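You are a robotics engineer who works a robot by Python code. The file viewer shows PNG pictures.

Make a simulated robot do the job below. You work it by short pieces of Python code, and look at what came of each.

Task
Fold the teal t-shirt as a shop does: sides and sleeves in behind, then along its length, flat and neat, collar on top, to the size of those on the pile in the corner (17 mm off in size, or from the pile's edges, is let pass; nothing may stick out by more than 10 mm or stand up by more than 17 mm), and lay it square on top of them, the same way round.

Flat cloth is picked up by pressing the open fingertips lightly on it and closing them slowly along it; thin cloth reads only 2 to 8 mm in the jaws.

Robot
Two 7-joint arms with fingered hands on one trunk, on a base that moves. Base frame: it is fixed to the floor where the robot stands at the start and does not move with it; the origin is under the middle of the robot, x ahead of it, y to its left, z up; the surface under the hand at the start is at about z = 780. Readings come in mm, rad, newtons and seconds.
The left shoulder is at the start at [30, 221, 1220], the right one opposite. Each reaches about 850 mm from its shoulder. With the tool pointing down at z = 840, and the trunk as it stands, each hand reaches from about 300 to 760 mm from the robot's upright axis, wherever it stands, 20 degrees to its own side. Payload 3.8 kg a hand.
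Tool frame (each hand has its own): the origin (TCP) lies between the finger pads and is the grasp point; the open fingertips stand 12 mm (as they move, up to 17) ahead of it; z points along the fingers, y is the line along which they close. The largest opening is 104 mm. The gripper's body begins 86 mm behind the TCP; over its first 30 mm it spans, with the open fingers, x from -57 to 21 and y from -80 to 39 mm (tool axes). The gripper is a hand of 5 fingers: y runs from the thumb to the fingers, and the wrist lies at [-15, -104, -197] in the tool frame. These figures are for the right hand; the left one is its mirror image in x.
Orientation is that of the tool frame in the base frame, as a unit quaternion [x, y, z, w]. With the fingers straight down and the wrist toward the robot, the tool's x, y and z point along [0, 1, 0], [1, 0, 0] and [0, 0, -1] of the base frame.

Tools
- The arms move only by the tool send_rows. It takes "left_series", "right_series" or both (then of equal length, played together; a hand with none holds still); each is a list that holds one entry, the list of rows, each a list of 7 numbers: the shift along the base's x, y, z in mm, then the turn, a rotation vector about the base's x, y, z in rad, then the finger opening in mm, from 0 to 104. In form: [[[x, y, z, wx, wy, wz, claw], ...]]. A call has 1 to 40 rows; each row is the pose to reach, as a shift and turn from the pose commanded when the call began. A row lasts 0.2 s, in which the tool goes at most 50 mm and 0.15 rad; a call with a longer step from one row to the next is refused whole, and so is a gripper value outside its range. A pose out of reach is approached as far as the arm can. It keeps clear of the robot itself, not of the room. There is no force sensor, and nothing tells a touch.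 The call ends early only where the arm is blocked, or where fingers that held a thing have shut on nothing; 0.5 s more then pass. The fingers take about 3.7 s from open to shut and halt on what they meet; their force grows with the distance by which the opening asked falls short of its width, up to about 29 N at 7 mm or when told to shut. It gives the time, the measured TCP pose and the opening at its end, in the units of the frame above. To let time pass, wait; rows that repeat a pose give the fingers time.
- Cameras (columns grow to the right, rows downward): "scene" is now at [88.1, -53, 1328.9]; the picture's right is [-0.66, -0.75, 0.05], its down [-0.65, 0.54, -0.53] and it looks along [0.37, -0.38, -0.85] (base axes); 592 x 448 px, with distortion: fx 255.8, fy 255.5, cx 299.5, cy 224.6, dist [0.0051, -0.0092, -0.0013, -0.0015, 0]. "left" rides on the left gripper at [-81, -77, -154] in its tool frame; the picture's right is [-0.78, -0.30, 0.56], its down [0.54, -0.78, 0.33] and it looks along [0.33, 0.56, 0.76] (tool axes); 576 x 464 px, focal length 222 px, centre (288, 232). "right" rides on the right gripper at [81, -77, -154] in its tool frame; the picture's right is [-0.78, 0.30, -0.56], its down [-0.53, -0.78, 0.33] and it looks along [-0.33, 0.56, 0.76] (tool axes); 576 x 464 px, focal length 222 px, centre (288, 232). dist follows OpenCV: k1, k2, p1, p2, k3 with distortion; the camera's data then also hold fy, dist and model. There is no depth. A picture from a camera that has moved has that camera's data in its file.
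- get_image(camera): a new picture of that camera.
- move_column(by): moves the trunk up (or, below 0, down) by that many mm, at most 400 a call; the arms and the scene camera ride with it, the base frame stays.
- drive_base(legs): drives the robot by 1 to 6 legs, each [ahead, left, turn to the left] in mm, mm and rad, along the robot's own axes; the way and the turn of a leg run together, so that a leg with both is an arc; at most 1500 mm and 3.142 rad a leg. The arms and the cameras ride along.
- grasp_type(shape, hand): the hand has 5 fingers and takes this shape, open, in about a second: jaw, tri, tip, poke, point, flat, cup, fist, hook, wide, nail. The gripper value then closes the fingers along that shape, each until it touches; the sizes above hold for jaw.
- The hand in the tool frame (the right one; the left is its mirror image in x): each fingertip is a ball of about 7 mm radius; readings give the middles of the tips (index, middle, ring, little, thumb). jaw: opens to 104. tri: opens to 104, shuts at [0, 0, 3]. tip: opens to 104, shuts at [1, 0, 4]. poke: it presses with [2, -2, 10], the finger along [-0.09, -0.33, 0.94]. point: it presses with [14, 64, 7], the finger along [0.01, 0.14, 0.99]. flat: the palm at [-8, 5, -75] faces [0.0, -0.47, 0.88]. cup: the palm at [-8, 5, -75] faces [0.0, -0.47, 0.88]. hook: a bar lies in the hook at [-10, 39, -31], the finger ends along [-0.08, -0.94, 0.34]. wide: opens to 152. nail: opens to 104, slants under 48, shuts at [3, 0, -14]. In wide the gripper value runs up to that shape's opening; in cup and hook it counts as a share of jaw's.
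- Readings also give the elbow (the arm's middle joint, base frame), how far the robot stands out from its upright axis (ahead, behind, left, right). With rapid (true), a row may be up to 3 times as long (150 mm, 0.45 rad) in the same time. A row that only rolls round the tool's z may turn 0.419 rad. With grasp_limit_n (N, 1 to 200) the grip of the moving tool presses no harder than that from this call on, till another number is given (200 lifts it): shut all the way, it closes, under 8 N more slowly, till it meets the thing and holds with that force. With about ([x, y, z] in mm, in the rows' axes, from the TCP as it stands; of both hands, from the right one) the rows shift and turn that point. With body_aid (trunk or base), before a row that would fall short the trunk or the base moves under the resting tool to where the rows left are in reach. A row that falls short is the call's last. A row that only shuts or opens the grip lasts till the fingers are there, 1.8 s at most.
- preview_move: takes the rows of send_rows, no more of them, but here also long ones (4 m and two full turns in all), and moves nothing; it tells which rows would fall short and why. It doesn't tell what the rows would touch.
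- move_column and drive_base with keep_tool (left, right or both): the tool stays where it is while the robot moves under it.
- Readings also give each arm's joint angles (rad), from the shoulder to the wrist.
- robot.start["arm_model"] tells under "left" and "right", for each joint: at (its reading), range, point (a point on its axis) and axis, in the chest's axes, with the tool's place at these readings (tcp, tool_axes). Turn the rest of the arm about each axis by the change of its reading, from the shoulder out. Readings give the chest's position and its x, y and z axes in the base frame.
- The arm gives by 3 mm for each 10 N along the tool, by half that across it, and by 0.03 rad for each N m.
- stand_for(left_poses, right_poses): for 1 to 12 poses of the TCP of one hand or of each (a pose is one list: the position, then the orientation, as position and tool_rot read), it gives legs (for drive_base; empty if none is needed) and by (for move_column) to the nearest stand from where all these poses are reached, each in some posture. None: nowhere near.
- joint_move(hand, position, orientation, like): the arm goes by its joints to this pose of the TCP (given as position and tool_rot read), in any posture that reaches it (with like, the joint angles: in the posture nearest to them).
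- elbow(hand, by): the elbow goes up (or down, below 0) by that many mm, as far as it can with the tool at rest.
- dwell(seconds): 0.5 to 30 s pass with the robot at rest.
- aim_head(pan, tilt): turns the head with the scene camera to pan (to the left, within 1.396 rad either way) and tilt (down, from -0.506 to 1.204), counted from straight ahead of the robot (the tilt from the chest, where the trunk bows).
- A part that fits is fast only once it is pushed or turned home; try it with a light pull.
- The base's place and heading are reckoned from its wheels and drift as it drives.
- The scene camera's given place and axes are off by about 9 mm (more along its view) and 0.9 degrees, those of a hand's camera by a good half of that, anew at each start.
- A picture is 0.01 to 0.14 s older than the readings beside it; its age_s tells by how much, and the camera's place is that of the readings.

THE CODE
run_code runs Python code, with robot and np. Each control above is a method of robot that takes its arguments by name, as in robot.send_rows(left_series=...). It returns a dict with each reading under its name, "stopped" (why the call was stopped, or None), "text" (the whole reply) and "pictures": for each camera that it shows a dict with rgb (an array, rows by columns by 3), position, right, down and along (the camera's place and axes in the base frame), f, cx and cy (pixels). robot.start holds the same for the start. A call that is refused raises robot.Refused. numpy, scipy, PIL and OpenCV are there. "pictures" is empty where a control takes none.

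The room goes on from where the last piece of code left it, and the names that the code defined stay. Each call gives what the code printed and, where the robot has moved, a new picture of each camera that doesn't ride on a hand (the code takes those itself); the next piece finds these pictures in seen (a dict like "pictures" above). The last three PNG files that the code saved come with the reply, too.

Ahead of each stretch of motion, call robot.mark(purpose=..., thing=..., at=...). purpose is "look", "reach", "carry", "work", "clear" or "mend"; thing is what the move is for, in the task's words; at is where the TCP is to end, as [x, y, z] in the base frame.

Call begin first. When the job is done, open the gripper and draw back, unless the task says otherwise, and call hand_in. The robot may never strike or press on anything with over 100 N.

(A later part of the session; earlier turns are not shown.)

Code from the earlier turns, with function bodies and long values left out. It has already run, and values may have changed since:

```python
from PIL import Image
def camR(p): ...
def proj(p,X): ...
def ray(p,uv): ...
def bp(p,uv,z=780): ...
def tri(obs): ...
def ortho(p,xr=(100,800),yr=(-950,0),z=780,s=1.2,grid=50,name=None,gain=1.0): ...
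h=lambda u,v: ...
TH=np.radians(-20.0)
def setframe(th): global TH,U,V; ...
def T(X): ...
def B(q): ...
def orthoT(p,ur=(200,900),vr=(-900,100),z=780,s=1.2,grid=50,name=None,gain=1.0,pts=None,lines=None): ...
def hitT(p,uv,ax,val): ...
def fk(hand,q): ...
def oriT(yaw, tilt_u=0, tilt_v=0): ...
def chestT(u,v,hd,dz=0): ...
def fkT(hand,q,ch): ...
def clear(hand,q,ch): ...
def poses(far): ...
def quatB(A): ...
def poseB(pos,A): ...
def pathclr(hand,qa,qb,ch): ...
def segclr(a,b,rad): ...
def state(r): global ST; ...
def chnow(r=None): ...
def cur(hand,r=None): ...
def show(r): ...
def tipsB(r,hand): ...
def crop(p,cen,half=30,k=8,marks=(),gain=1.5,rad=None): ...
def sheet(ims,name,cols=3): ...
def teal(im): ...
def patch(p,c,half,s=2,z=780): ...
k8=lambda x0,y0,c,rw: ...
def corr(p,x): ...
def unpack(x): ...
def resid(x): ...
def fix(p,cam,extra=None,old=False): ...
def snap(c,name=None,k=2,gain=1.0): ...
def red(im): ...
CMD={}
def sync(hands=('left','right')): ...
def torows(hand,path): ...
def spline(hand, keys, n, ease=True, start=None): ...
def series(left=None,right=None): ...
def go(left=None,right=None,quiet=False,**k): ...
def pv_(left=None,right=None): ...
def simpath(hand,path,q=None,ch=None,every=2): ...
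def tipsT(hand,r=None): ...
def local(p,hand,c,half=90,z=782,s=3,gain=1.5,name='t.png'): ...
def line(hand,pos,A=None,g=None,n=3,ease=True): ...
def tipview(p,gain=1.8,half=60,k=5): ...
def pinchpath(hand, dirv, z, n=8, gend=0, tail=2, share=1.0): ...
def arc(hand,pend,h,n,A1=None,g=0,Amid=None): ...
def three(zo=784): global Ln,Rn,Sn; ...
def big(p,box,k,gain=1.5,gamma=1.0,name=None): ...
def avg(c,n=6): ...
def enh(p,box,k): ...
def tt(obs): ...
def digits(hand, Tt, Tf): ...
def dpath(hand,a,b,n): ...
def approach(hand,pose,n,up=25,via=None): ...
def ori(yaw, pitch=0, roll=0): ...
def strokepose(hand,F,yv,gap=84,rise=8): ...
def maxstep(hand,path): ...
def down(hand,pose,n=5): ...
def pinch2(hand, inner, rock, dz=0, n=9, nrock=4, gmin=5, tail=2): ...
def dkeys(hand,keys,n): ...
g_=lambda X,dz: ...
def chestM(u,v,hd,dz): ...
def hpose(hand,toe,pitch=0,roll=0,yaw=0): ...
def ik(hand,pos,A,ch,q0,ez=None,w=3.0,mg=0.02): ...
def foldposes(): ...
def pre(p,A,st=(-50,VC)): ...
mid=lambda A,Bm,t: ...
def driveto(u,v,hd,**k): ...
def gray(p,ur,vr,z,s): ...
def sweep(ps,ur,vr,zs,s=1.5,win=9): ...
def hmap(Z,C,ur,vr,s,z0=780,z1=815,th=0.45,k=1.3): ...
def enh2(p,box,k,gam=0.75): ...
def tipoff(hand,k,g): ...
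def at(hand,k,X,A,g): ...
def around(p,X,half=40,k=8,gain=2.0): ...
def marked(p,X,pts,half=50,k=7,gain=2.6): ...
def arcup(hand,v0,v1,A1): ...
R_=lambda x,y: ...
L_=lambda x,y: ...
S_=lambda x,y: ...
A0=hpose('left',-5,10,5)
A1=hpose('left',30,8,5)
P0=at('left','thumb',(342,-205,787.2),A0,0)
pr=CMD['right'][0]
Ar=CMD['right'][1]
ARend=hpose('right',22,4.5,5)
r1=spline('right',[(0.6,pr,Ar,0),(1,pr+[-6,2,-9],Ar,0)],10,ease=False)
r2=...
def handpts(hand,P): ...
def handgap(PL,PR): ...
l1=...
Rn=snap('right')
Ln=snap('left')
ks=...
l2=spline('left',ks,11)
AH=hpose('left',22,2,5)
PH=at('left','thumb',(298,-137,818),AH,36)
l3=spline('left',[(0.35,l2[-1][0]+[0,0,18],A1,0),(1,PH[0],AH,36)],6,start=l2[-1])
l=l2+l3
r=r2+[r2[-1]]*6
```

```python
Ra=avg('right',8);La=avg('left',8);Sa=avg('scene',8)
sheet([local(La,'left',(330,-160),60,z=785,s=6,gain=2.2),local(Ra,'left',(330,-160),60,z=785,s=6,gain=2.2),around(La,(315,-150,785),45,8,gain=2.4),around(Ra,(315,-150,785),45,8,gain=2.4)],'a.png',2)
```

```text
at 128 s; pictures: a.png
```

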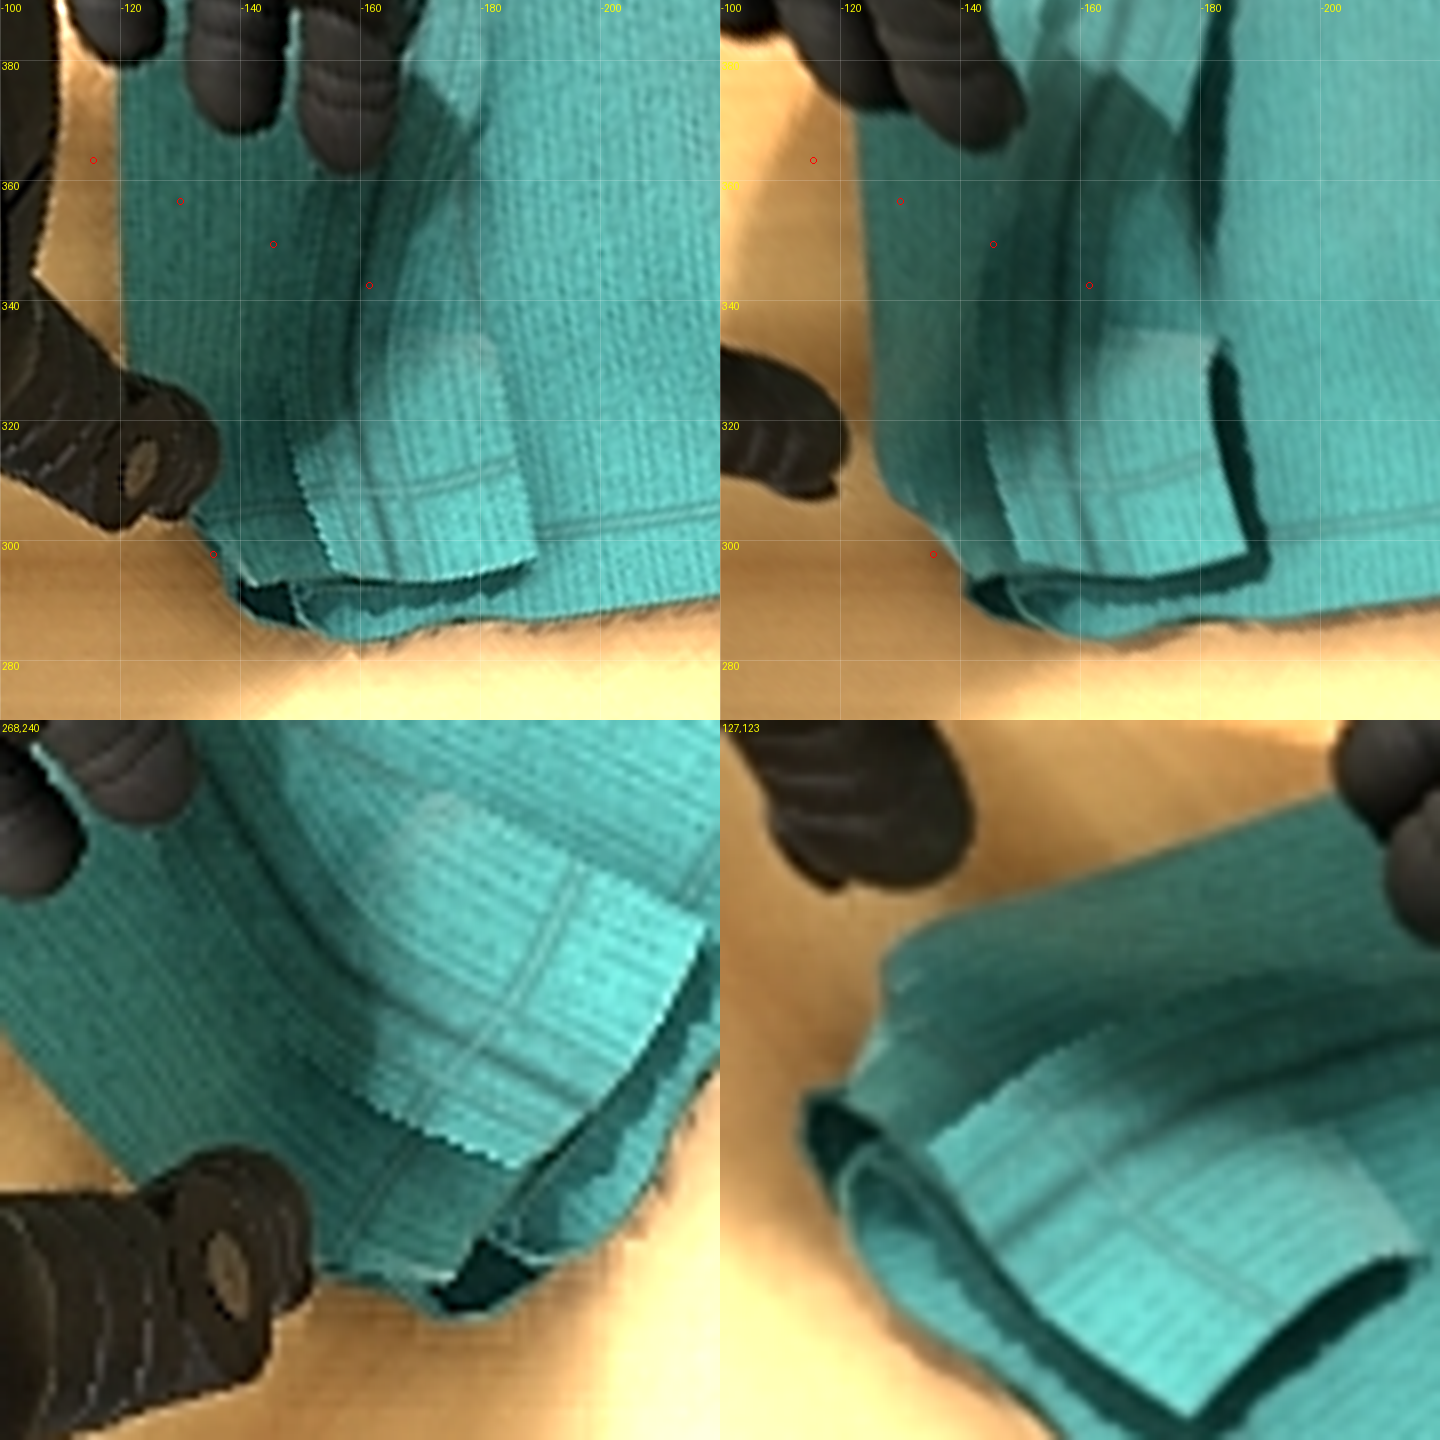

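```python
AL=hpose('left',12,3.6,8); PL=at('left','thumb',(299,-142,784.0),AL,34)
print(PL[0].round(1),[(PL[0]+PL[1]@tipoff('left',k,34)).round(1) for k in ('index','middle','thumb')])
l=spline('left',[(0.6,PL[0]+[0,0,13],AL,33),(1,PL[0],AL,33)],5,ease=False)
r=line('right',CMD['right'][0]+[0,-1,2],hpose('right',19,4,11),0,n=5)
print([round(handgap(a,b)) for a,b in zip(l,r)],maxstep('left',l),maxstep('right',r))
robot.mark(purpose='mend',thing='slipped hem corner of the teal t-shirt',at=[float(x) for x in B(PL[0])])
res=go(l,r); print(tipsT('left').round(1))
Ra=avg('right');La=avg('left')
sheet([around(La,(320,-150,785),45,8,gain=2.4),around(Ra,(320,-150,785),45,8,gain=2.4)],'a.png',2)
```

```text
[ 322.5 -146.6  788.3] [array([ 344.9, -158. ,  786.8]), array([ 348.5, -141.6,  784.4]), array([ 299., -142.,  784.])]
[28, 26, 26, 29, 33] (np.float64(6.9), 0.061) (np.float64(0.6), 0.028)
t 129.8 stopped None base [-170.9, -171.6, -0.343] chest [-146.9, -176.7, 1119.5]
  left [ 322.4 -145.9  792.3] y [ 0.98 -0.21  0.06] z [ 0.03 -0.15 -0.99] open 34.0 elbow [ 122.  232. 1020.] q [ 1.22  0.98 -1.52  2.33  0.44 -1.13  1.37]
  right [ 322.2 -285.7  804.6] y [0.94 0.33 0.07] z [ 0.    0.2  -0.98] open 12.4 elbow [  38. -629.  903.] q [ 0.42  0.78 -0.65  2.33  0.5  -1.22  0.73]
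    left err [-0.1  0.6  4. ] [-0.1  0.1  0. ] tips [-5.9, 25.1, 3.7] [10.9, 23.2, 3.8] [-0.2, -24.0, 3.1] open 34.0
    right err [-0.8  1.3 -0.4] [-0.1 -0.1  0. ] tips [5.9, 10.6, 2.7] [-11.0, 10.6, 1.4] [0.2, -6.2, 0.9] open 12.4
[[ 345.7 -157.4  791. ]
 [ 347.5 -140.8  788.4]
 [ 351.6 -123.8  789.9]
 [ 356.6 -107.5  800.6]
 [ 299.  -141.7  787.8]]
at 130 s; pictures: scene, a.png
```

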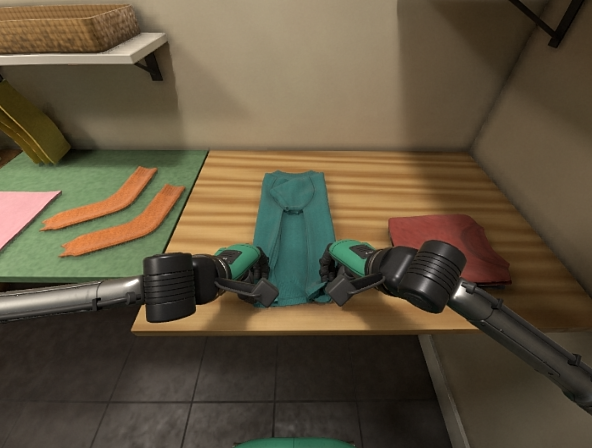

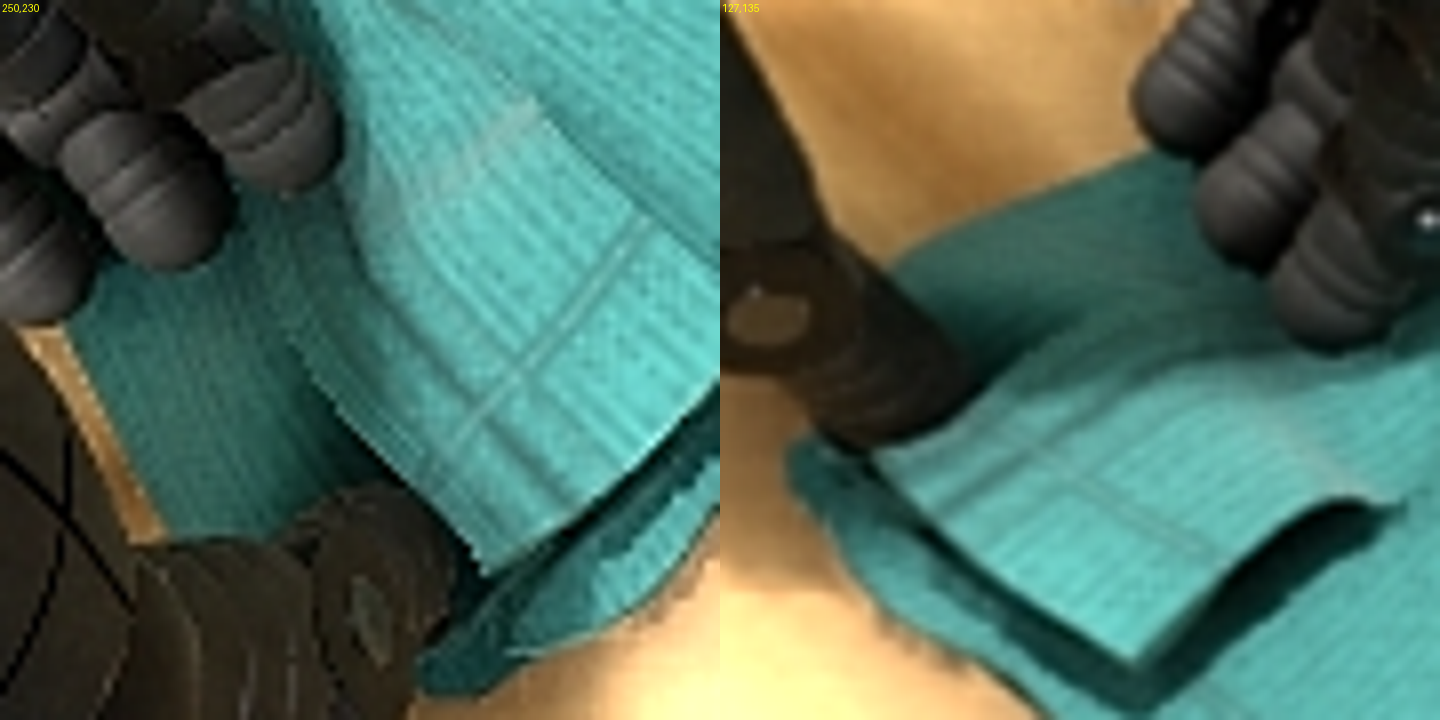

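```python
l=pinch2('left','fingers',2.0,dz=0.8,n=10)
print(maxstep('left',l), l[-1][0].round(1))
res=go(l,None,grasp_limit_n=12); print(tipsT('left').round(1))
Ra=avg('right');La=avg('left')
sheet([around(La,(330,-150,790),45,8,gain=2.4),around(Ra,(330,-150,790),45,8,gain=2.4)],'a.png',2)
```

```text
(np.float64(1.8), 0.009) [ 336.  -149.5  789.6]
t 132.5 stopped None base [-170.9, -171.6, -0.343] chest [-146.7, -176.9, 1119.4]
  left [ 336.3 -149.2  791.2] y [ 0.98 -0.2   0.1 ] z [ 0.07 -0.16 -0.98] open 9.4 elbow [ 124.  228. 1015.] q [ 1.21  0.96 -1.52  2.3   0.39 -1.11  1.38]
  right [ 322.4 -286.1  805.5] y [0.94 0.33 0.07] z [ 0.    0.2  -0.98] open 12.4 elbow [  38. -629.  903.] q [ 0.42  0.78 -0.65  2.33  0.5  -1.22  0.73]
    left err [0.3 0.3 1.6] [-0.2 -0.1  0.3] tips [-5.5, 10.6, 2.3] [11.0, 9.6, 3.2] [-0.7, -6.3, 0.4] open 9.4
[[ 345.6 -156.9  790.8]
 [ 348.2 -140.9  787.4]
 [ 348.  -123.1  787.5]
 [ 352.1 -107.3  798. ]
 [ 330.  -148.7  790.3]]
at 133 s; pictures: scene, a.png
```

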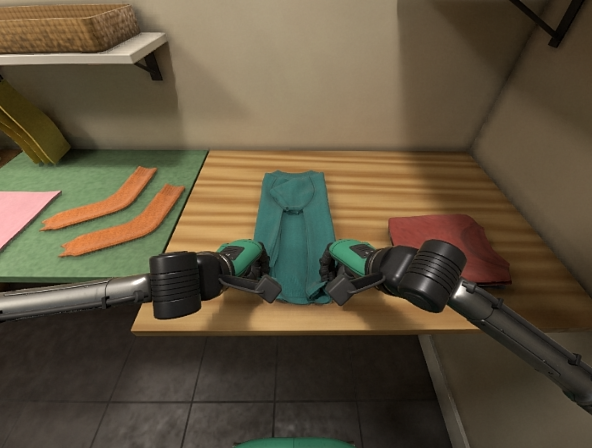

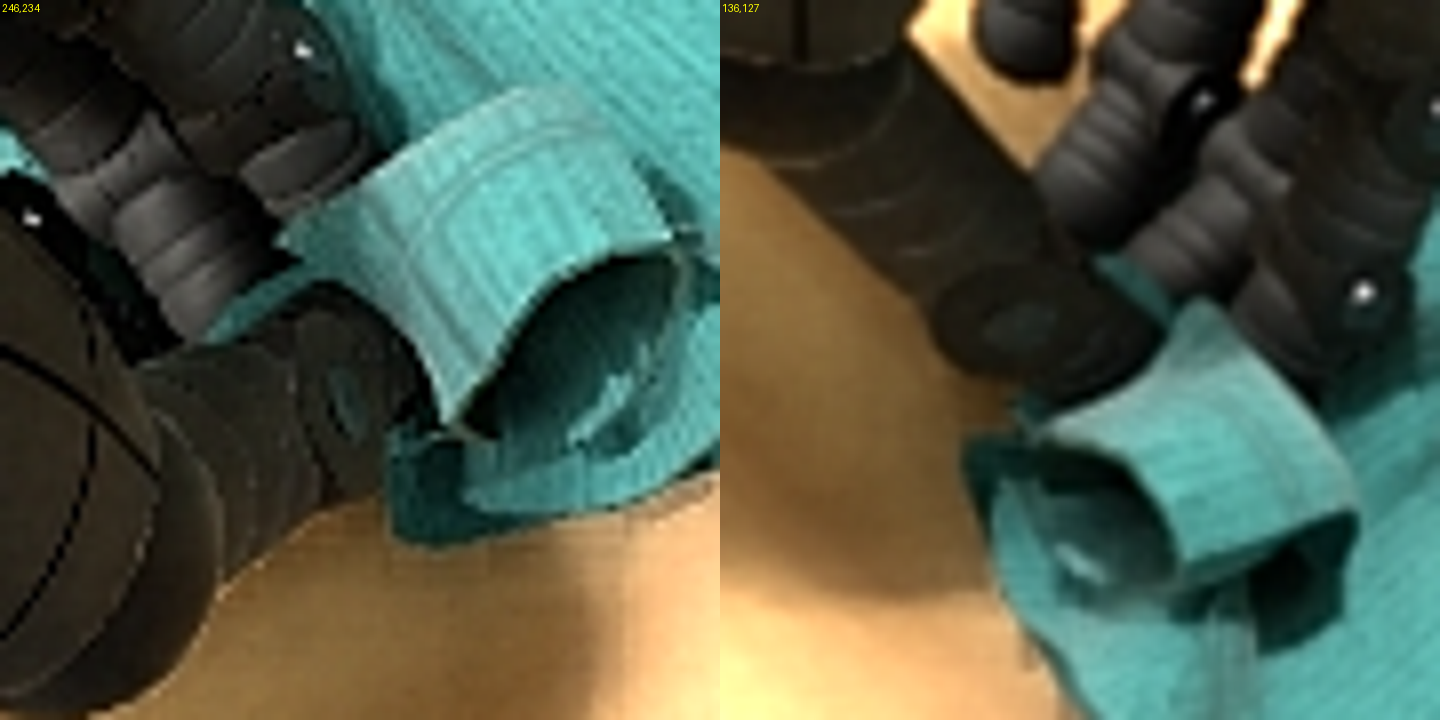

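```python
A1L=hpose('left',10,3,13); A1R=hpose('right',12,3,14)
AL0=CMD['left'][1]; AR0=CMD['right'][1]
l=spline('left',[(0.14,(342,-148,812),AL0,0),(0.4,(366,-146,856),mid(AL0,A1L,.3),0),(0.7,(402,-145,901),mid(AL0,A1L,.65),0),(1,(460,-145,936),A1L,0)],13)
r=spline('right',[(0.14,(328,-287,822),AR0,0),(0.4,(353,-288,870),mid(AR0,A1R,.3),0),(0.7,(396,-289,920),mid(AR0,A1R,.65),0),(1,(460,-289,955),A1R,0)],13)
print([round(handgap(a,b)) for a,b in zip(l,r)],maxstep('left',l),maxstep('right',r))
simpath('right',r,every=13)
robot.mark(purpose='work',thing='fold the teal t-shirt along its length',at=[float(x) for x in B(np.array([676,-289,806.]))])
res=go(l,r,grasp_limit_n=12); three()
sheet([Image.fromarray(Rn['rgb']).resize((864,696)),Image.fromarray(Ln['rgb']).resize((864,696))],'a.png',2)
```

```text
[31, 32, 33, 34, 36, 38, 39, 40, 41, 42, 42, 42, 43] (np.float64(18.4), 0.011) (np.float64(21.2), 0.015)
12 [ 0.99  0.51 -0.56  1.92  0.76 -1.53  0.66] 0.0 elbow [ 170. -565.  949.] wrist [ 361. -374. 1137.] clr 49
t 135.5 stopped None base [-170.9, -171.6, -0.343] chest [-146.4, -177.2, 1120.4]
  left [ 460.1 -144.8  935.7] y [ 0.98 -0.18  0.05] z [ 0.01 -0.23 -0.97] open 5.1 elbow [ 174.  203. 1073.] q [ 1.52  0.83 -1.3   1.93  1.02 -1.13  1.02]
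  right [ 460.4 -288.1  955.4] y [0.98 0.21 0.05] z [-0.    0.24 -0.97] open 9.6 elbow [ 171. -561.  949.] q [ 0.99  0.5  -0.56  1.92  0.75 -1.54  0.66]
    left err [ 0.1  0.2 -0.3] [-0.1 -0.1 -0.1] tips [-6.1, 10.0, 4.8] [10.4, 7.5, 3.0] [0.7, -5.1, 1.2] open 5.1
    right err [0.4 0.9 0.4] [-0.2  0.1  0.2] tips [5.8, 10.7, 3.5] [-10.5, 9.2, 3.4] [1.4, -5.0, 0.8] open 9.6
at 136 s; pictures: scene, c.png, a.png
```

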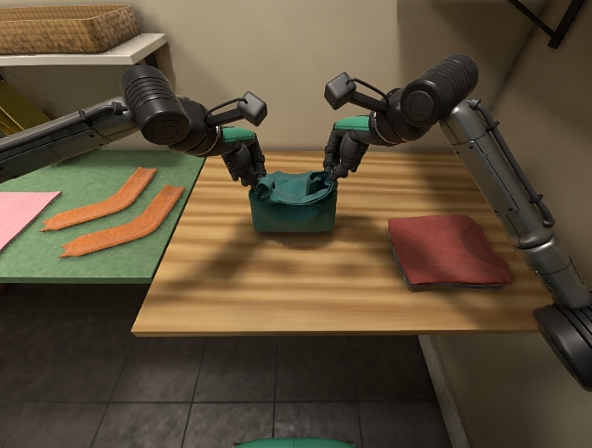

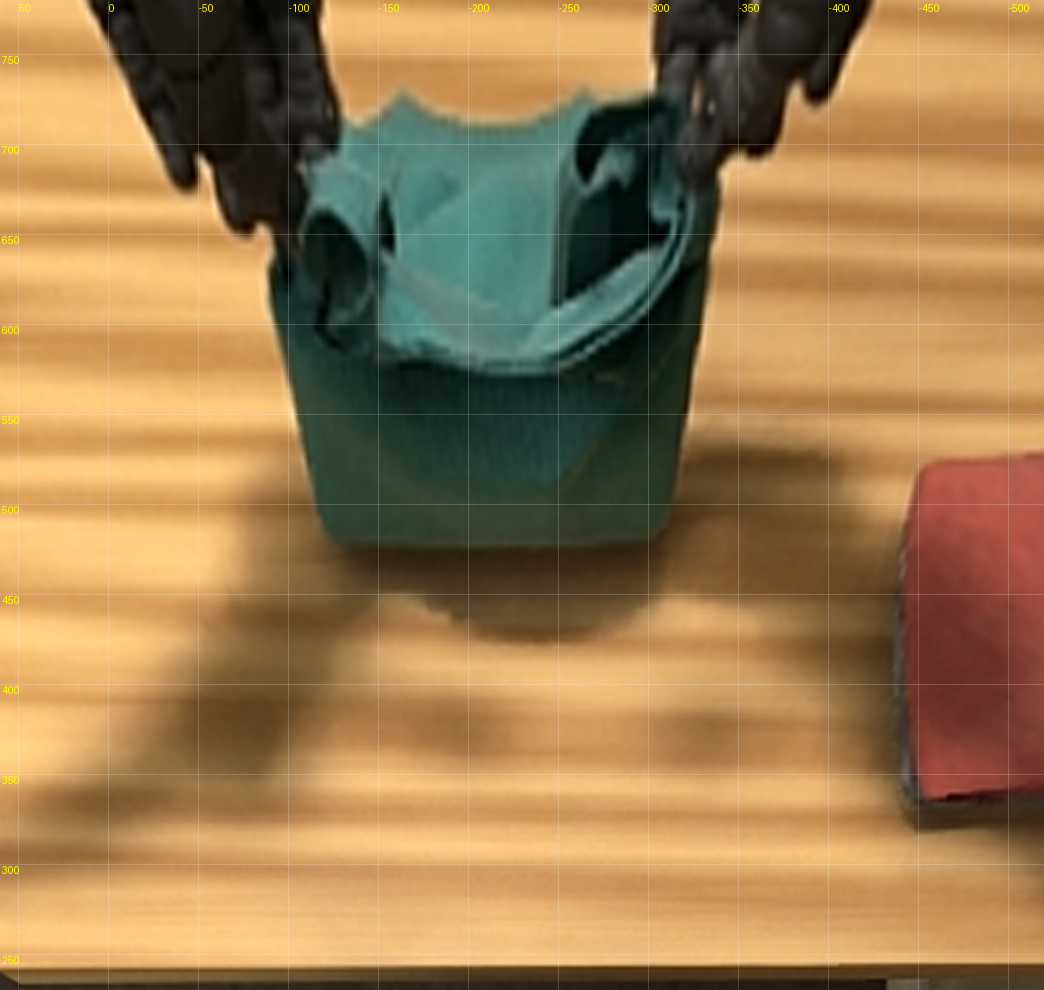

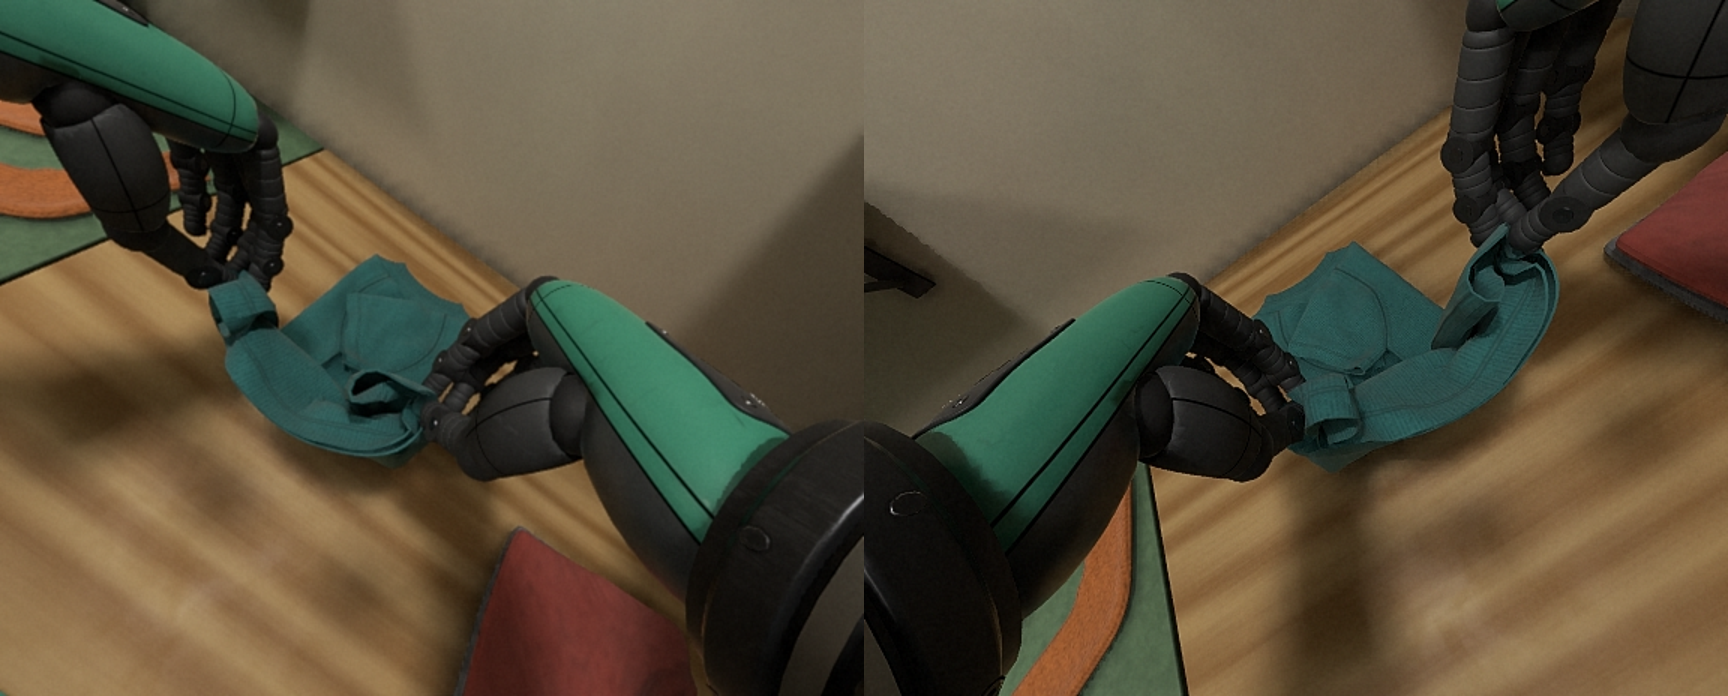

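```python
res=show(robot.drive_base(legs=[[78,0,0]])); state(res); sync()
for hd in ('left','right'): CMD[hd]=(CMD[hd][0],CMD[hd][1],0)
x,y,th=ST['robot x, y, heading']; print('base T',T(np.array([x,y,0.])).round(1),round(np.degrees(th-TH),2))
three()
sheet([Image.fromarray(Rn['rgb']).resize((864,696)),Image.fromarray(Ln['rgb']).resize((864,696))],'a.png',2)
```

```text
t 137.4 stopped None base [-96.3, -194.6, -0.346] chest [-71.9, -204.3, 1120.4]
  left [ 539.5 -144.5  935. ] y [ 0.98 -0.18  0.05] z [ 0.01 -0.23 -0.97] open 5.1 elbow [ 253.  203. 1072.] q [ 1.52  0.84 -1.3   1.93  1.02 -1.13  1.03]
  right [ 539.4 -287.7  954.5] y [0.98 0.21 0.05] z [-0.01  0.25 -0.97] open 9.6 elbow [ 249. -562.  948.] q [ 0.98  0.5  -0.56  1.92  0.76 -1.54  0.66]
base T [ -23.9 -215.8    0. ] 0.18
at 138 s; pictures: scene, c.png, a.png
```

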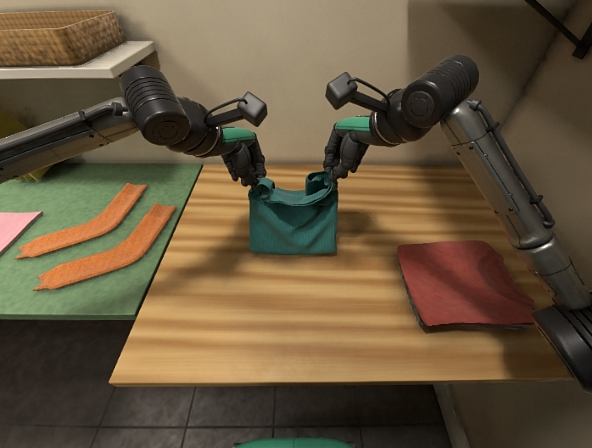

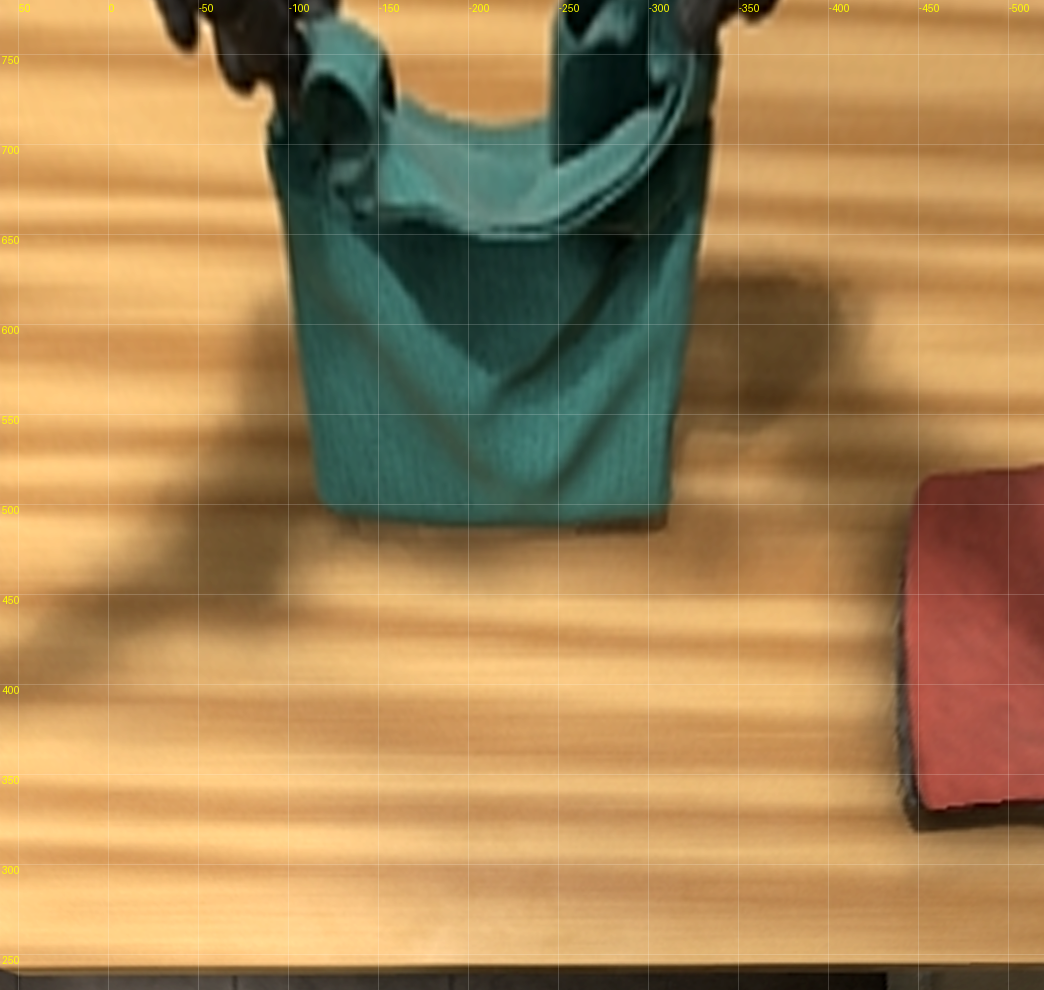

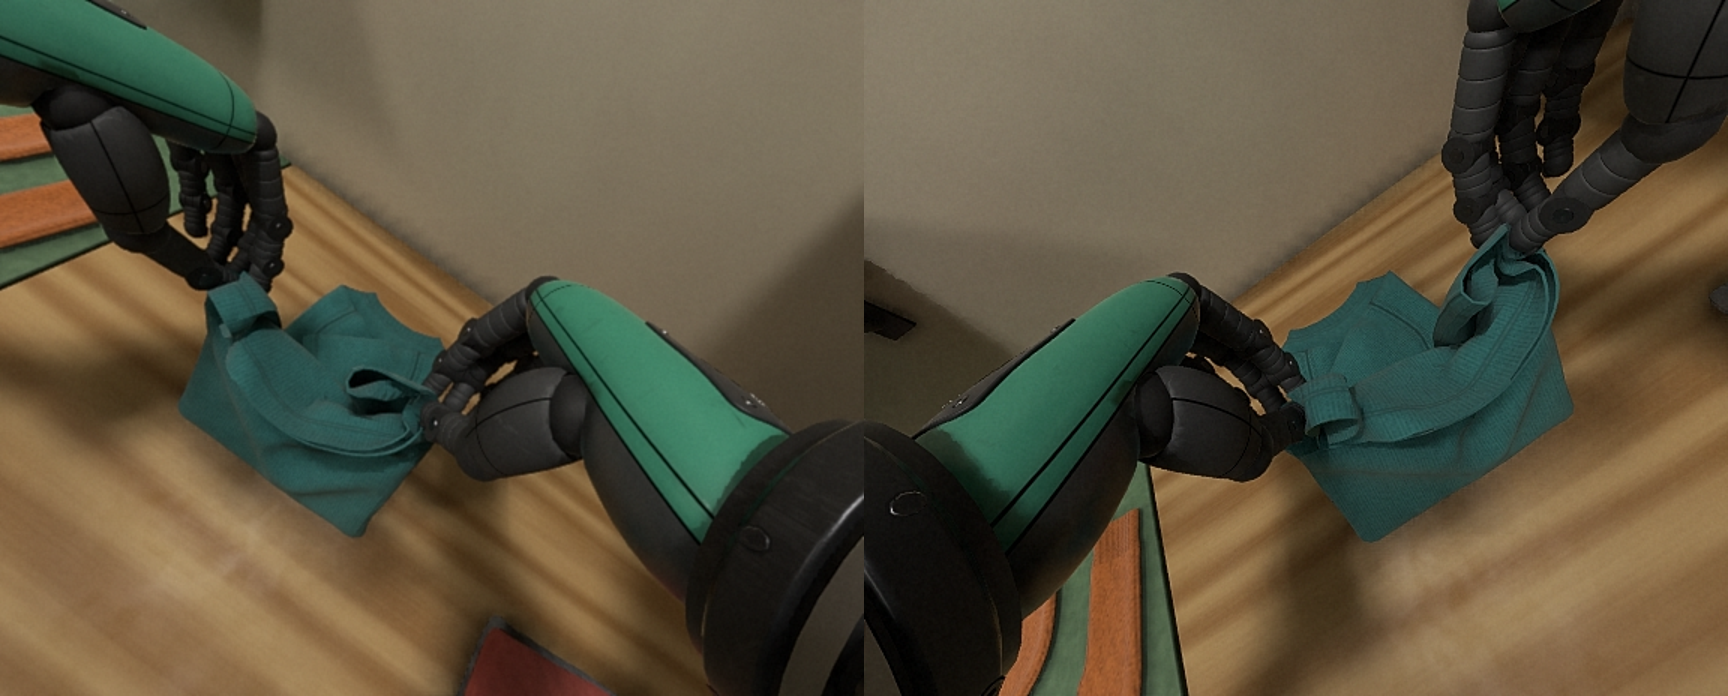

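```python
Ra=avg('right',6);La=avg('left',6);Sa=avg('scene',6)
sheet([crop(Ra,(210,265),100,4,gain=2.0),crop(La,(370,260),100,4,gain=2.0),crop(Sa,(295,210),50,8,gain=1.8)],'a.png',2)
print(tipsT('left').round(1)); print(tipsT('right').round(1))
```

```text
[[ 548.2 -153.2  932.2]
 [ 548.8 -136.6  930.2]
 [ 548.8 -118.7  929.1]
 [ 551.5 -101.6  937.7]
 [ 534.6 -143.2  933.4]]
[[ 548.6 -279.1  953.1]
 [ 550.6 -294.8  949.1]
 [ 551.5 -311.8  947.7]
 [ 557.5 -329.7  956.5]
 [ 534.2 -287.2  953.8]]
at 138 s; pictures: a.png
```

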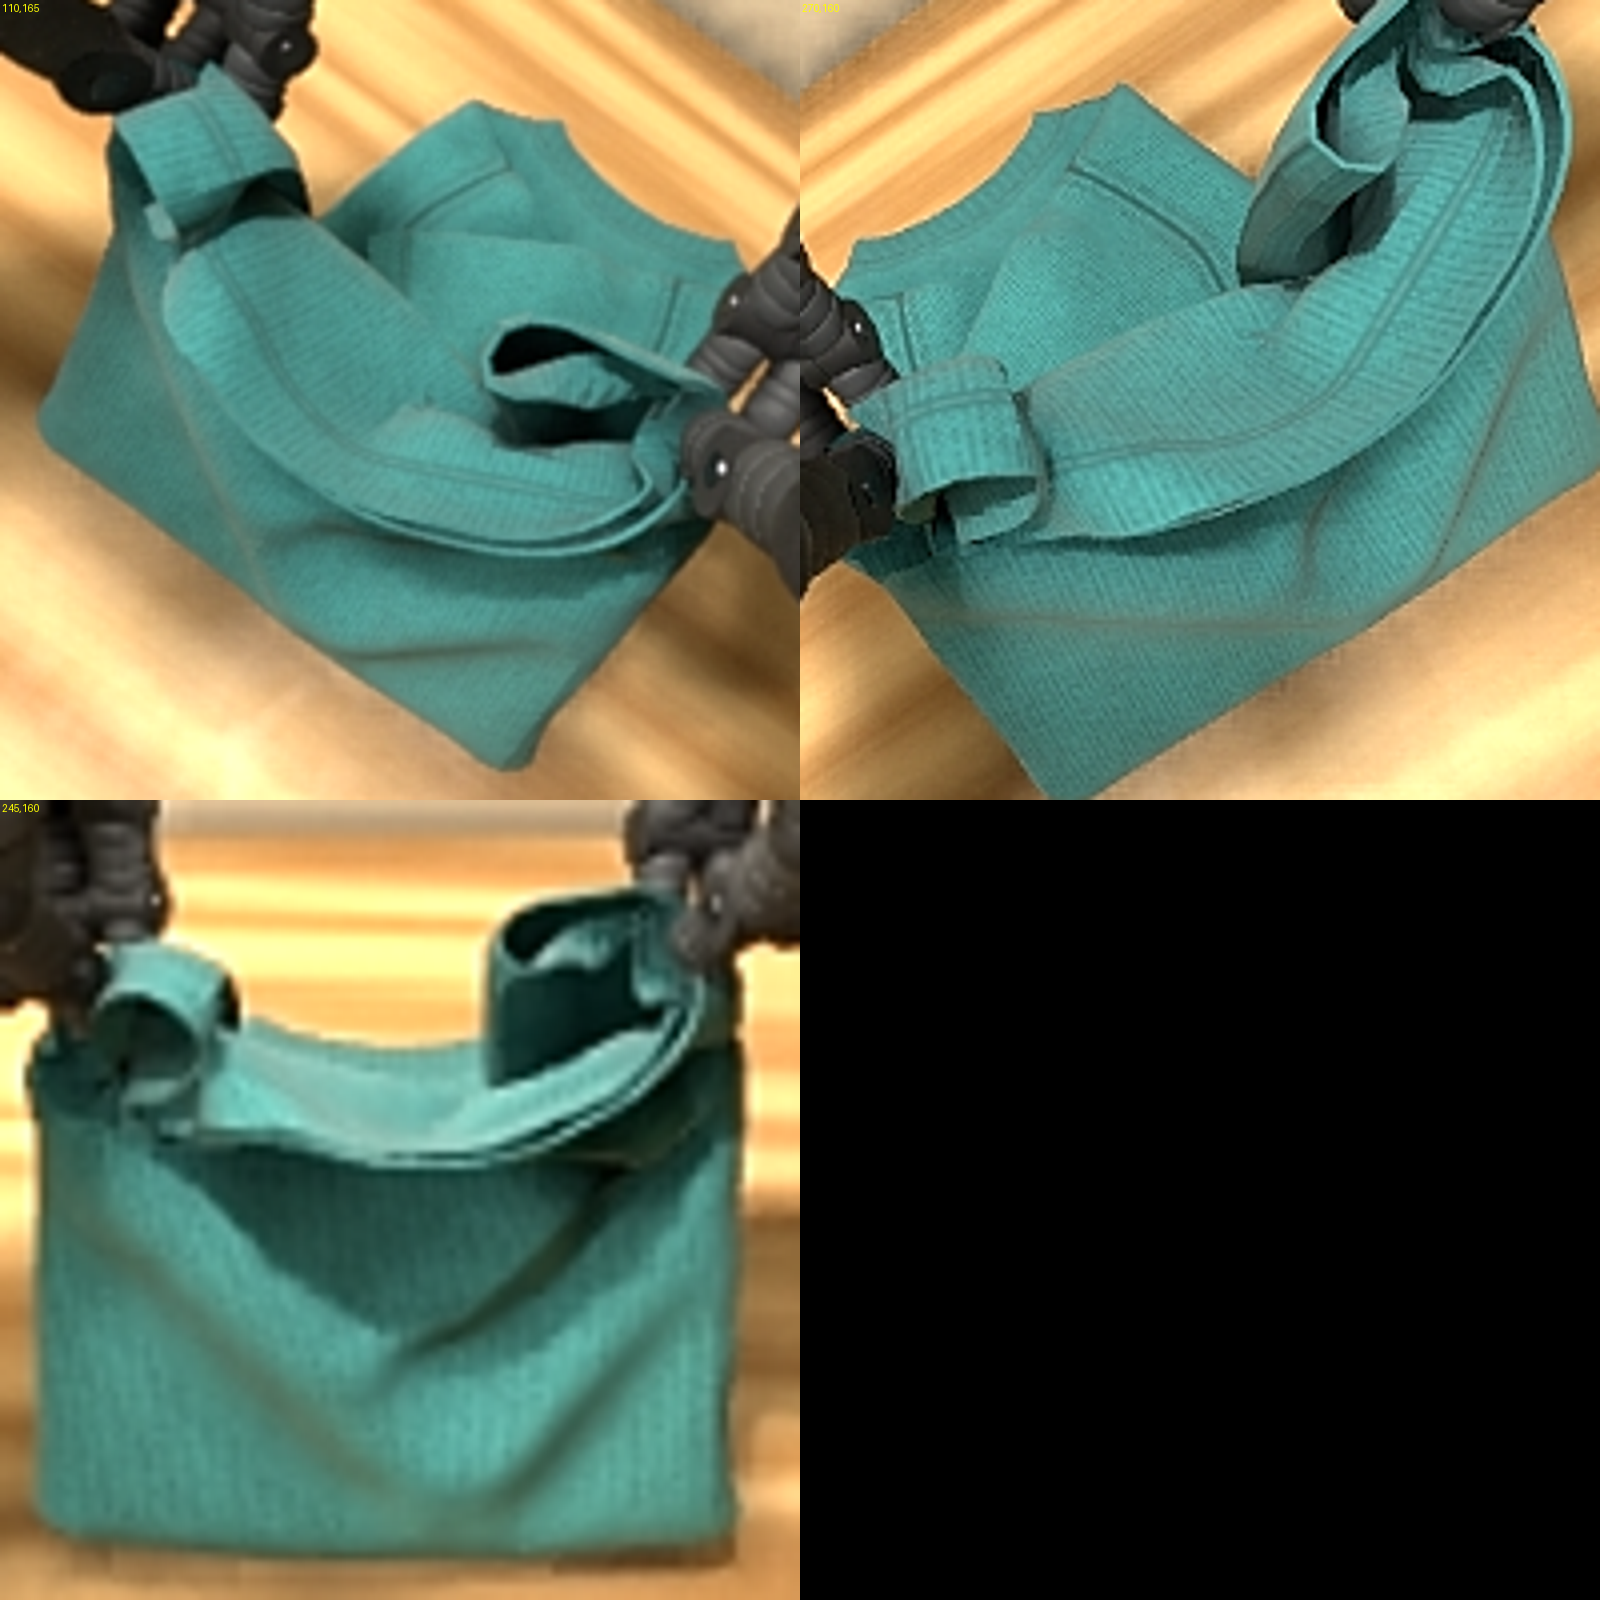

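```python
def onplane(p,uv,n,X0):
    a=T(bp(p,uv,700)); b=T(bp(p,uv,900)); n=np.array(n,float); t=(np.dot(n,X0)-n@a)/(n@(b-a)); return a+t*(b-a)
nrm=(160,0,-52)
for x,y in ((28,1075),(38,1200),(35,1500),(742,1000),(742,1100),(735,1300),(735,1520)):
    print(onplane(Sa,(245+x/8-.5,160+(y-800)/8-.5),nrm,(487,0,787)).round())
A2L=hpose('left',-6,-8,22); A2R=hpose('right',-6,-8,22)
AL0=CMD['left'][1]; AR0=CMD['right'][1]
l=spline('left',[(0.35,(585,-139,916),mid(AL0,A2L,.5),0),(0.7,(627,-138,872),mid(AL0,A2L,.9),0),(1,(650,-138,826),A2L,0)],10)
r=spline('right',[(0.35,(595,-294,932),mid(AR0,A2R,.5),0),(0.7,(646,-295,880),mid(AR0,A2R,.9),0),(1,(672,-295,828),A2R,0)],10)
print([round(handgap(a,b)) for a,b in zip(l,r)],maxstep('left',l),maxstep('right',r))
o=pv_(l,r); simpath('right',r); simpath('left',l);
```

```text
[ 530. -129.  919.]
[ 520. -129.  888.]
[ 492. -120.  804.]
[ 536. -299.  938.]
[ 528. -301.  914.]
[ 511. -303.  862.]
[ 491. -309.  798.]
[45, 48, 51, 53, 55, 58, 60, 61, 61, 62] (np.float64(22.9), 0.061) (np.float64(27.4), 0.064)
every row is in reach
left fingertips at the last pose, as now bent (base frame): [[570.0, -361.0, 824.0], [571.0, -345.0, 819.0], [571.0, -327.0, 816.0], [578.0, -310.0, 821.0], [558.0, -351.0, 827.0]]
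right fingertips at the last pose, as now bent (base frame): [[542.0, -506.0, 826.0], [533.0, -519.0, 820.0], [524.0, -532.0, 817.0], [518.0, -550.0, 822.0], [526.0, -504.0, 829.0]]
1 [ 1.01  0.46 -0.56  1.81  0.74 -1.52  0.68] 0.0 elbow [ 258. -552.  951.] wrist [ 468. -375. 1132.] clr 53
3 [ 1.05  0.4  -0.57  1.63  0.71 -1.48  0.71] 0.0 elbow [ 268. -536.  954.] wrist [ 506. -376. 1116.] clr 66
5 [ 1.07  0.33 -0.58  1.42  0.67 -1.39  0.73] 0.0 elbow [ 277. -516.  956.] wrist [ 547. -375. 1081.] clr 98
7 [ 1.09  0.28 -0.6   1.25  0.65 -1.29  0.71] 0.0 elbow [ 282. -501.  957.] wrist [ 573. -374. 1045.] clr 129
9 [ 1.09  0.25 -0.61  1.14  0.64 -1.22  0.69] 0.0 elbow [ 283. -492.  956.] wrist [ 585. -374. 1018.] clr 129
1 [ 1.52  0.8  -1.29  1.83  1.05 -1.13  1.04] 0.0 elbow [ 261.  194. 1070.] wrist [ 460.  -64. 1114.] clr 324
3 [ 1.5   0.73 -1.29  1.68  1.08 -1.11  1.06] 0.0 elbow [ 272.  179. 1063.] wrist [ 494.  -61. 1101.] clr 338
5 [ 1.47  0.65 -1.3   1.5   1.09 -1.06  1.06] 0.0 elbow [ 283.  159. 1052.] wrist [ 529.  -60. 1072.] clr 349
7 [ 1.44  0.58 -1.31  1.36  1.09 -1.01  1.04] 0.0 elbow [ 290.  141. 1040.] wrist [ 551.  -59. 1040.] clr 362
9 [ 1.41  0.54 -1.32  1.27  1.09 -0.96  1.01] 0.0 elbow [ 293.  130. 1031.] wrist [ 562.  -59. 1016.] clr 373
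at 138 s; pictures: scene
```

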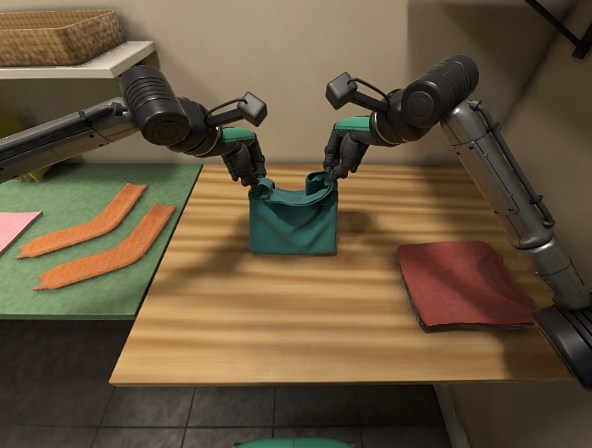

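```python
A2L=hpose('left',-6,-18,20); A2R=hpose('right',-6,-18,20)
l=spline('left',[(0.35,(583,-139,917),mid(AL0,A2L,.55),0),(0.7,(625,-138,873),mid(AL0,A2L,.9),0),(1,(648,-138,828),A2L,0)],11)
r=spline('right',[(0.35,(593,-294,933),mid(AR0,A2R,.55),0),(0.7,(644,-295,881),mid(AR0,A2R,.9),0),(1,(670,-295,830),A2R,0)],11)
print([round(handgap(a,b)) for a,b in zip(l,r)],maxstep('left',l),maxstep('right',r))
o=pv_(l,r); simpath('right',r)
if 'every row is in reach' in o['text']:
    res=go(l,r); three(790)
    sheet([crop(Rn,(220,265),130,3,gain=1.8),crop(Ln,(340,265),130,3,gain=1.8)],'a.png',2)
```

```text
[43, 44, 46, 48, 49, 51, 53, 55, 55, 56, 56] (np.float64(20.6), 0.08) (np.float64(24.9), 0.082)
every row is in reach
left fingertips at the last pose, as now bent (base frame): [[568.0, -360.0, 824.0], [567.0, -344.0, 821.0], [568.0, -326.0, 818.0], [575.0, -309.0, 824.0], [556.0, -350.0, 829.0]]
right fingertips at the last pose, as now bent (base frame): [[540.0, -506.0, 826.0], [530.0, -518.0, 821.0], [520.0, -531.0, 819.0], [515.0, -550.0, 824.0], [524.0, -503.0, 832.0]]
1 [ 1.03  0.45 -0.56  1.79  0.76 -1.56  0.68] 0.0 elbow [ 262. -549.  954.] wrist [ 471. -373. 1137.] clr 50
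3 [ 1.1   0.38 -0.57  1.59  0.76 -1.58  0.72] 0.0 elbow [ 278. -530.  965.] wrist [ 515. -373. 1130.] clr 56
5 [ 1.16  0.3  -0.59  1.34  0.74 -1.53  0.71] 0.0 elbow [ 291. -508.  975.] wrist [ 561. -372. 1105.] clr 78
7 [ 1.2   0.23 -0.61  1.11  0.73 -1.44  0.68] 0.0 elbow [ 301. -488.  984.] wrist [ 596. -372. 1072.] clr 108
9 [ 1.22  0.19 -0.62  0.95  0.72 -1.36  0.64] 0.0 elbow [ 305. -474.  988.] wrist [ 613. -372. 1044.] clr 115
t 140.5 stopped None base [-96.5, -194.6, -0.346] chest [-72.8, -203.7, 1121.0]
  left [ 646.8 -138.4  828.1] y [ 0.95  0.1  -0.31] z [-0.25 -0.37 -0.89] open 4.6 elbow [ 307.  100. 1042.] q [ 1.46  0.43 -1.3   1.07  1.25 -1.11  0.88]
  right [ 668.5 -294.5  830.7] y [ 0.95 -0.1  -0.31] z [-0.25  0.37 -0.89] open 7.6 elbow [ 304. -468.  989.] q [ 1.22  0.17 -0.61  0.9   0.71 -1.34  0.62]
    left err [-1.2 -0.4  0.1] [-0.1 -0.1  0.2] tips [-6.1, 10.0, 4.8] [10.4, 7.5, 3.0] [1.1, -3.7, 0.9] open 4.6
    right err [-1.5  0.5  0.7] [-0.1 -0.2  0.1] tips [6.3, 10.4, 2.5] [-11.6, 9.2, 2.1] [-0.5, -3.9, 1.4] open 7.6
at 141 s; pictures: scene, c.png, a.png
```

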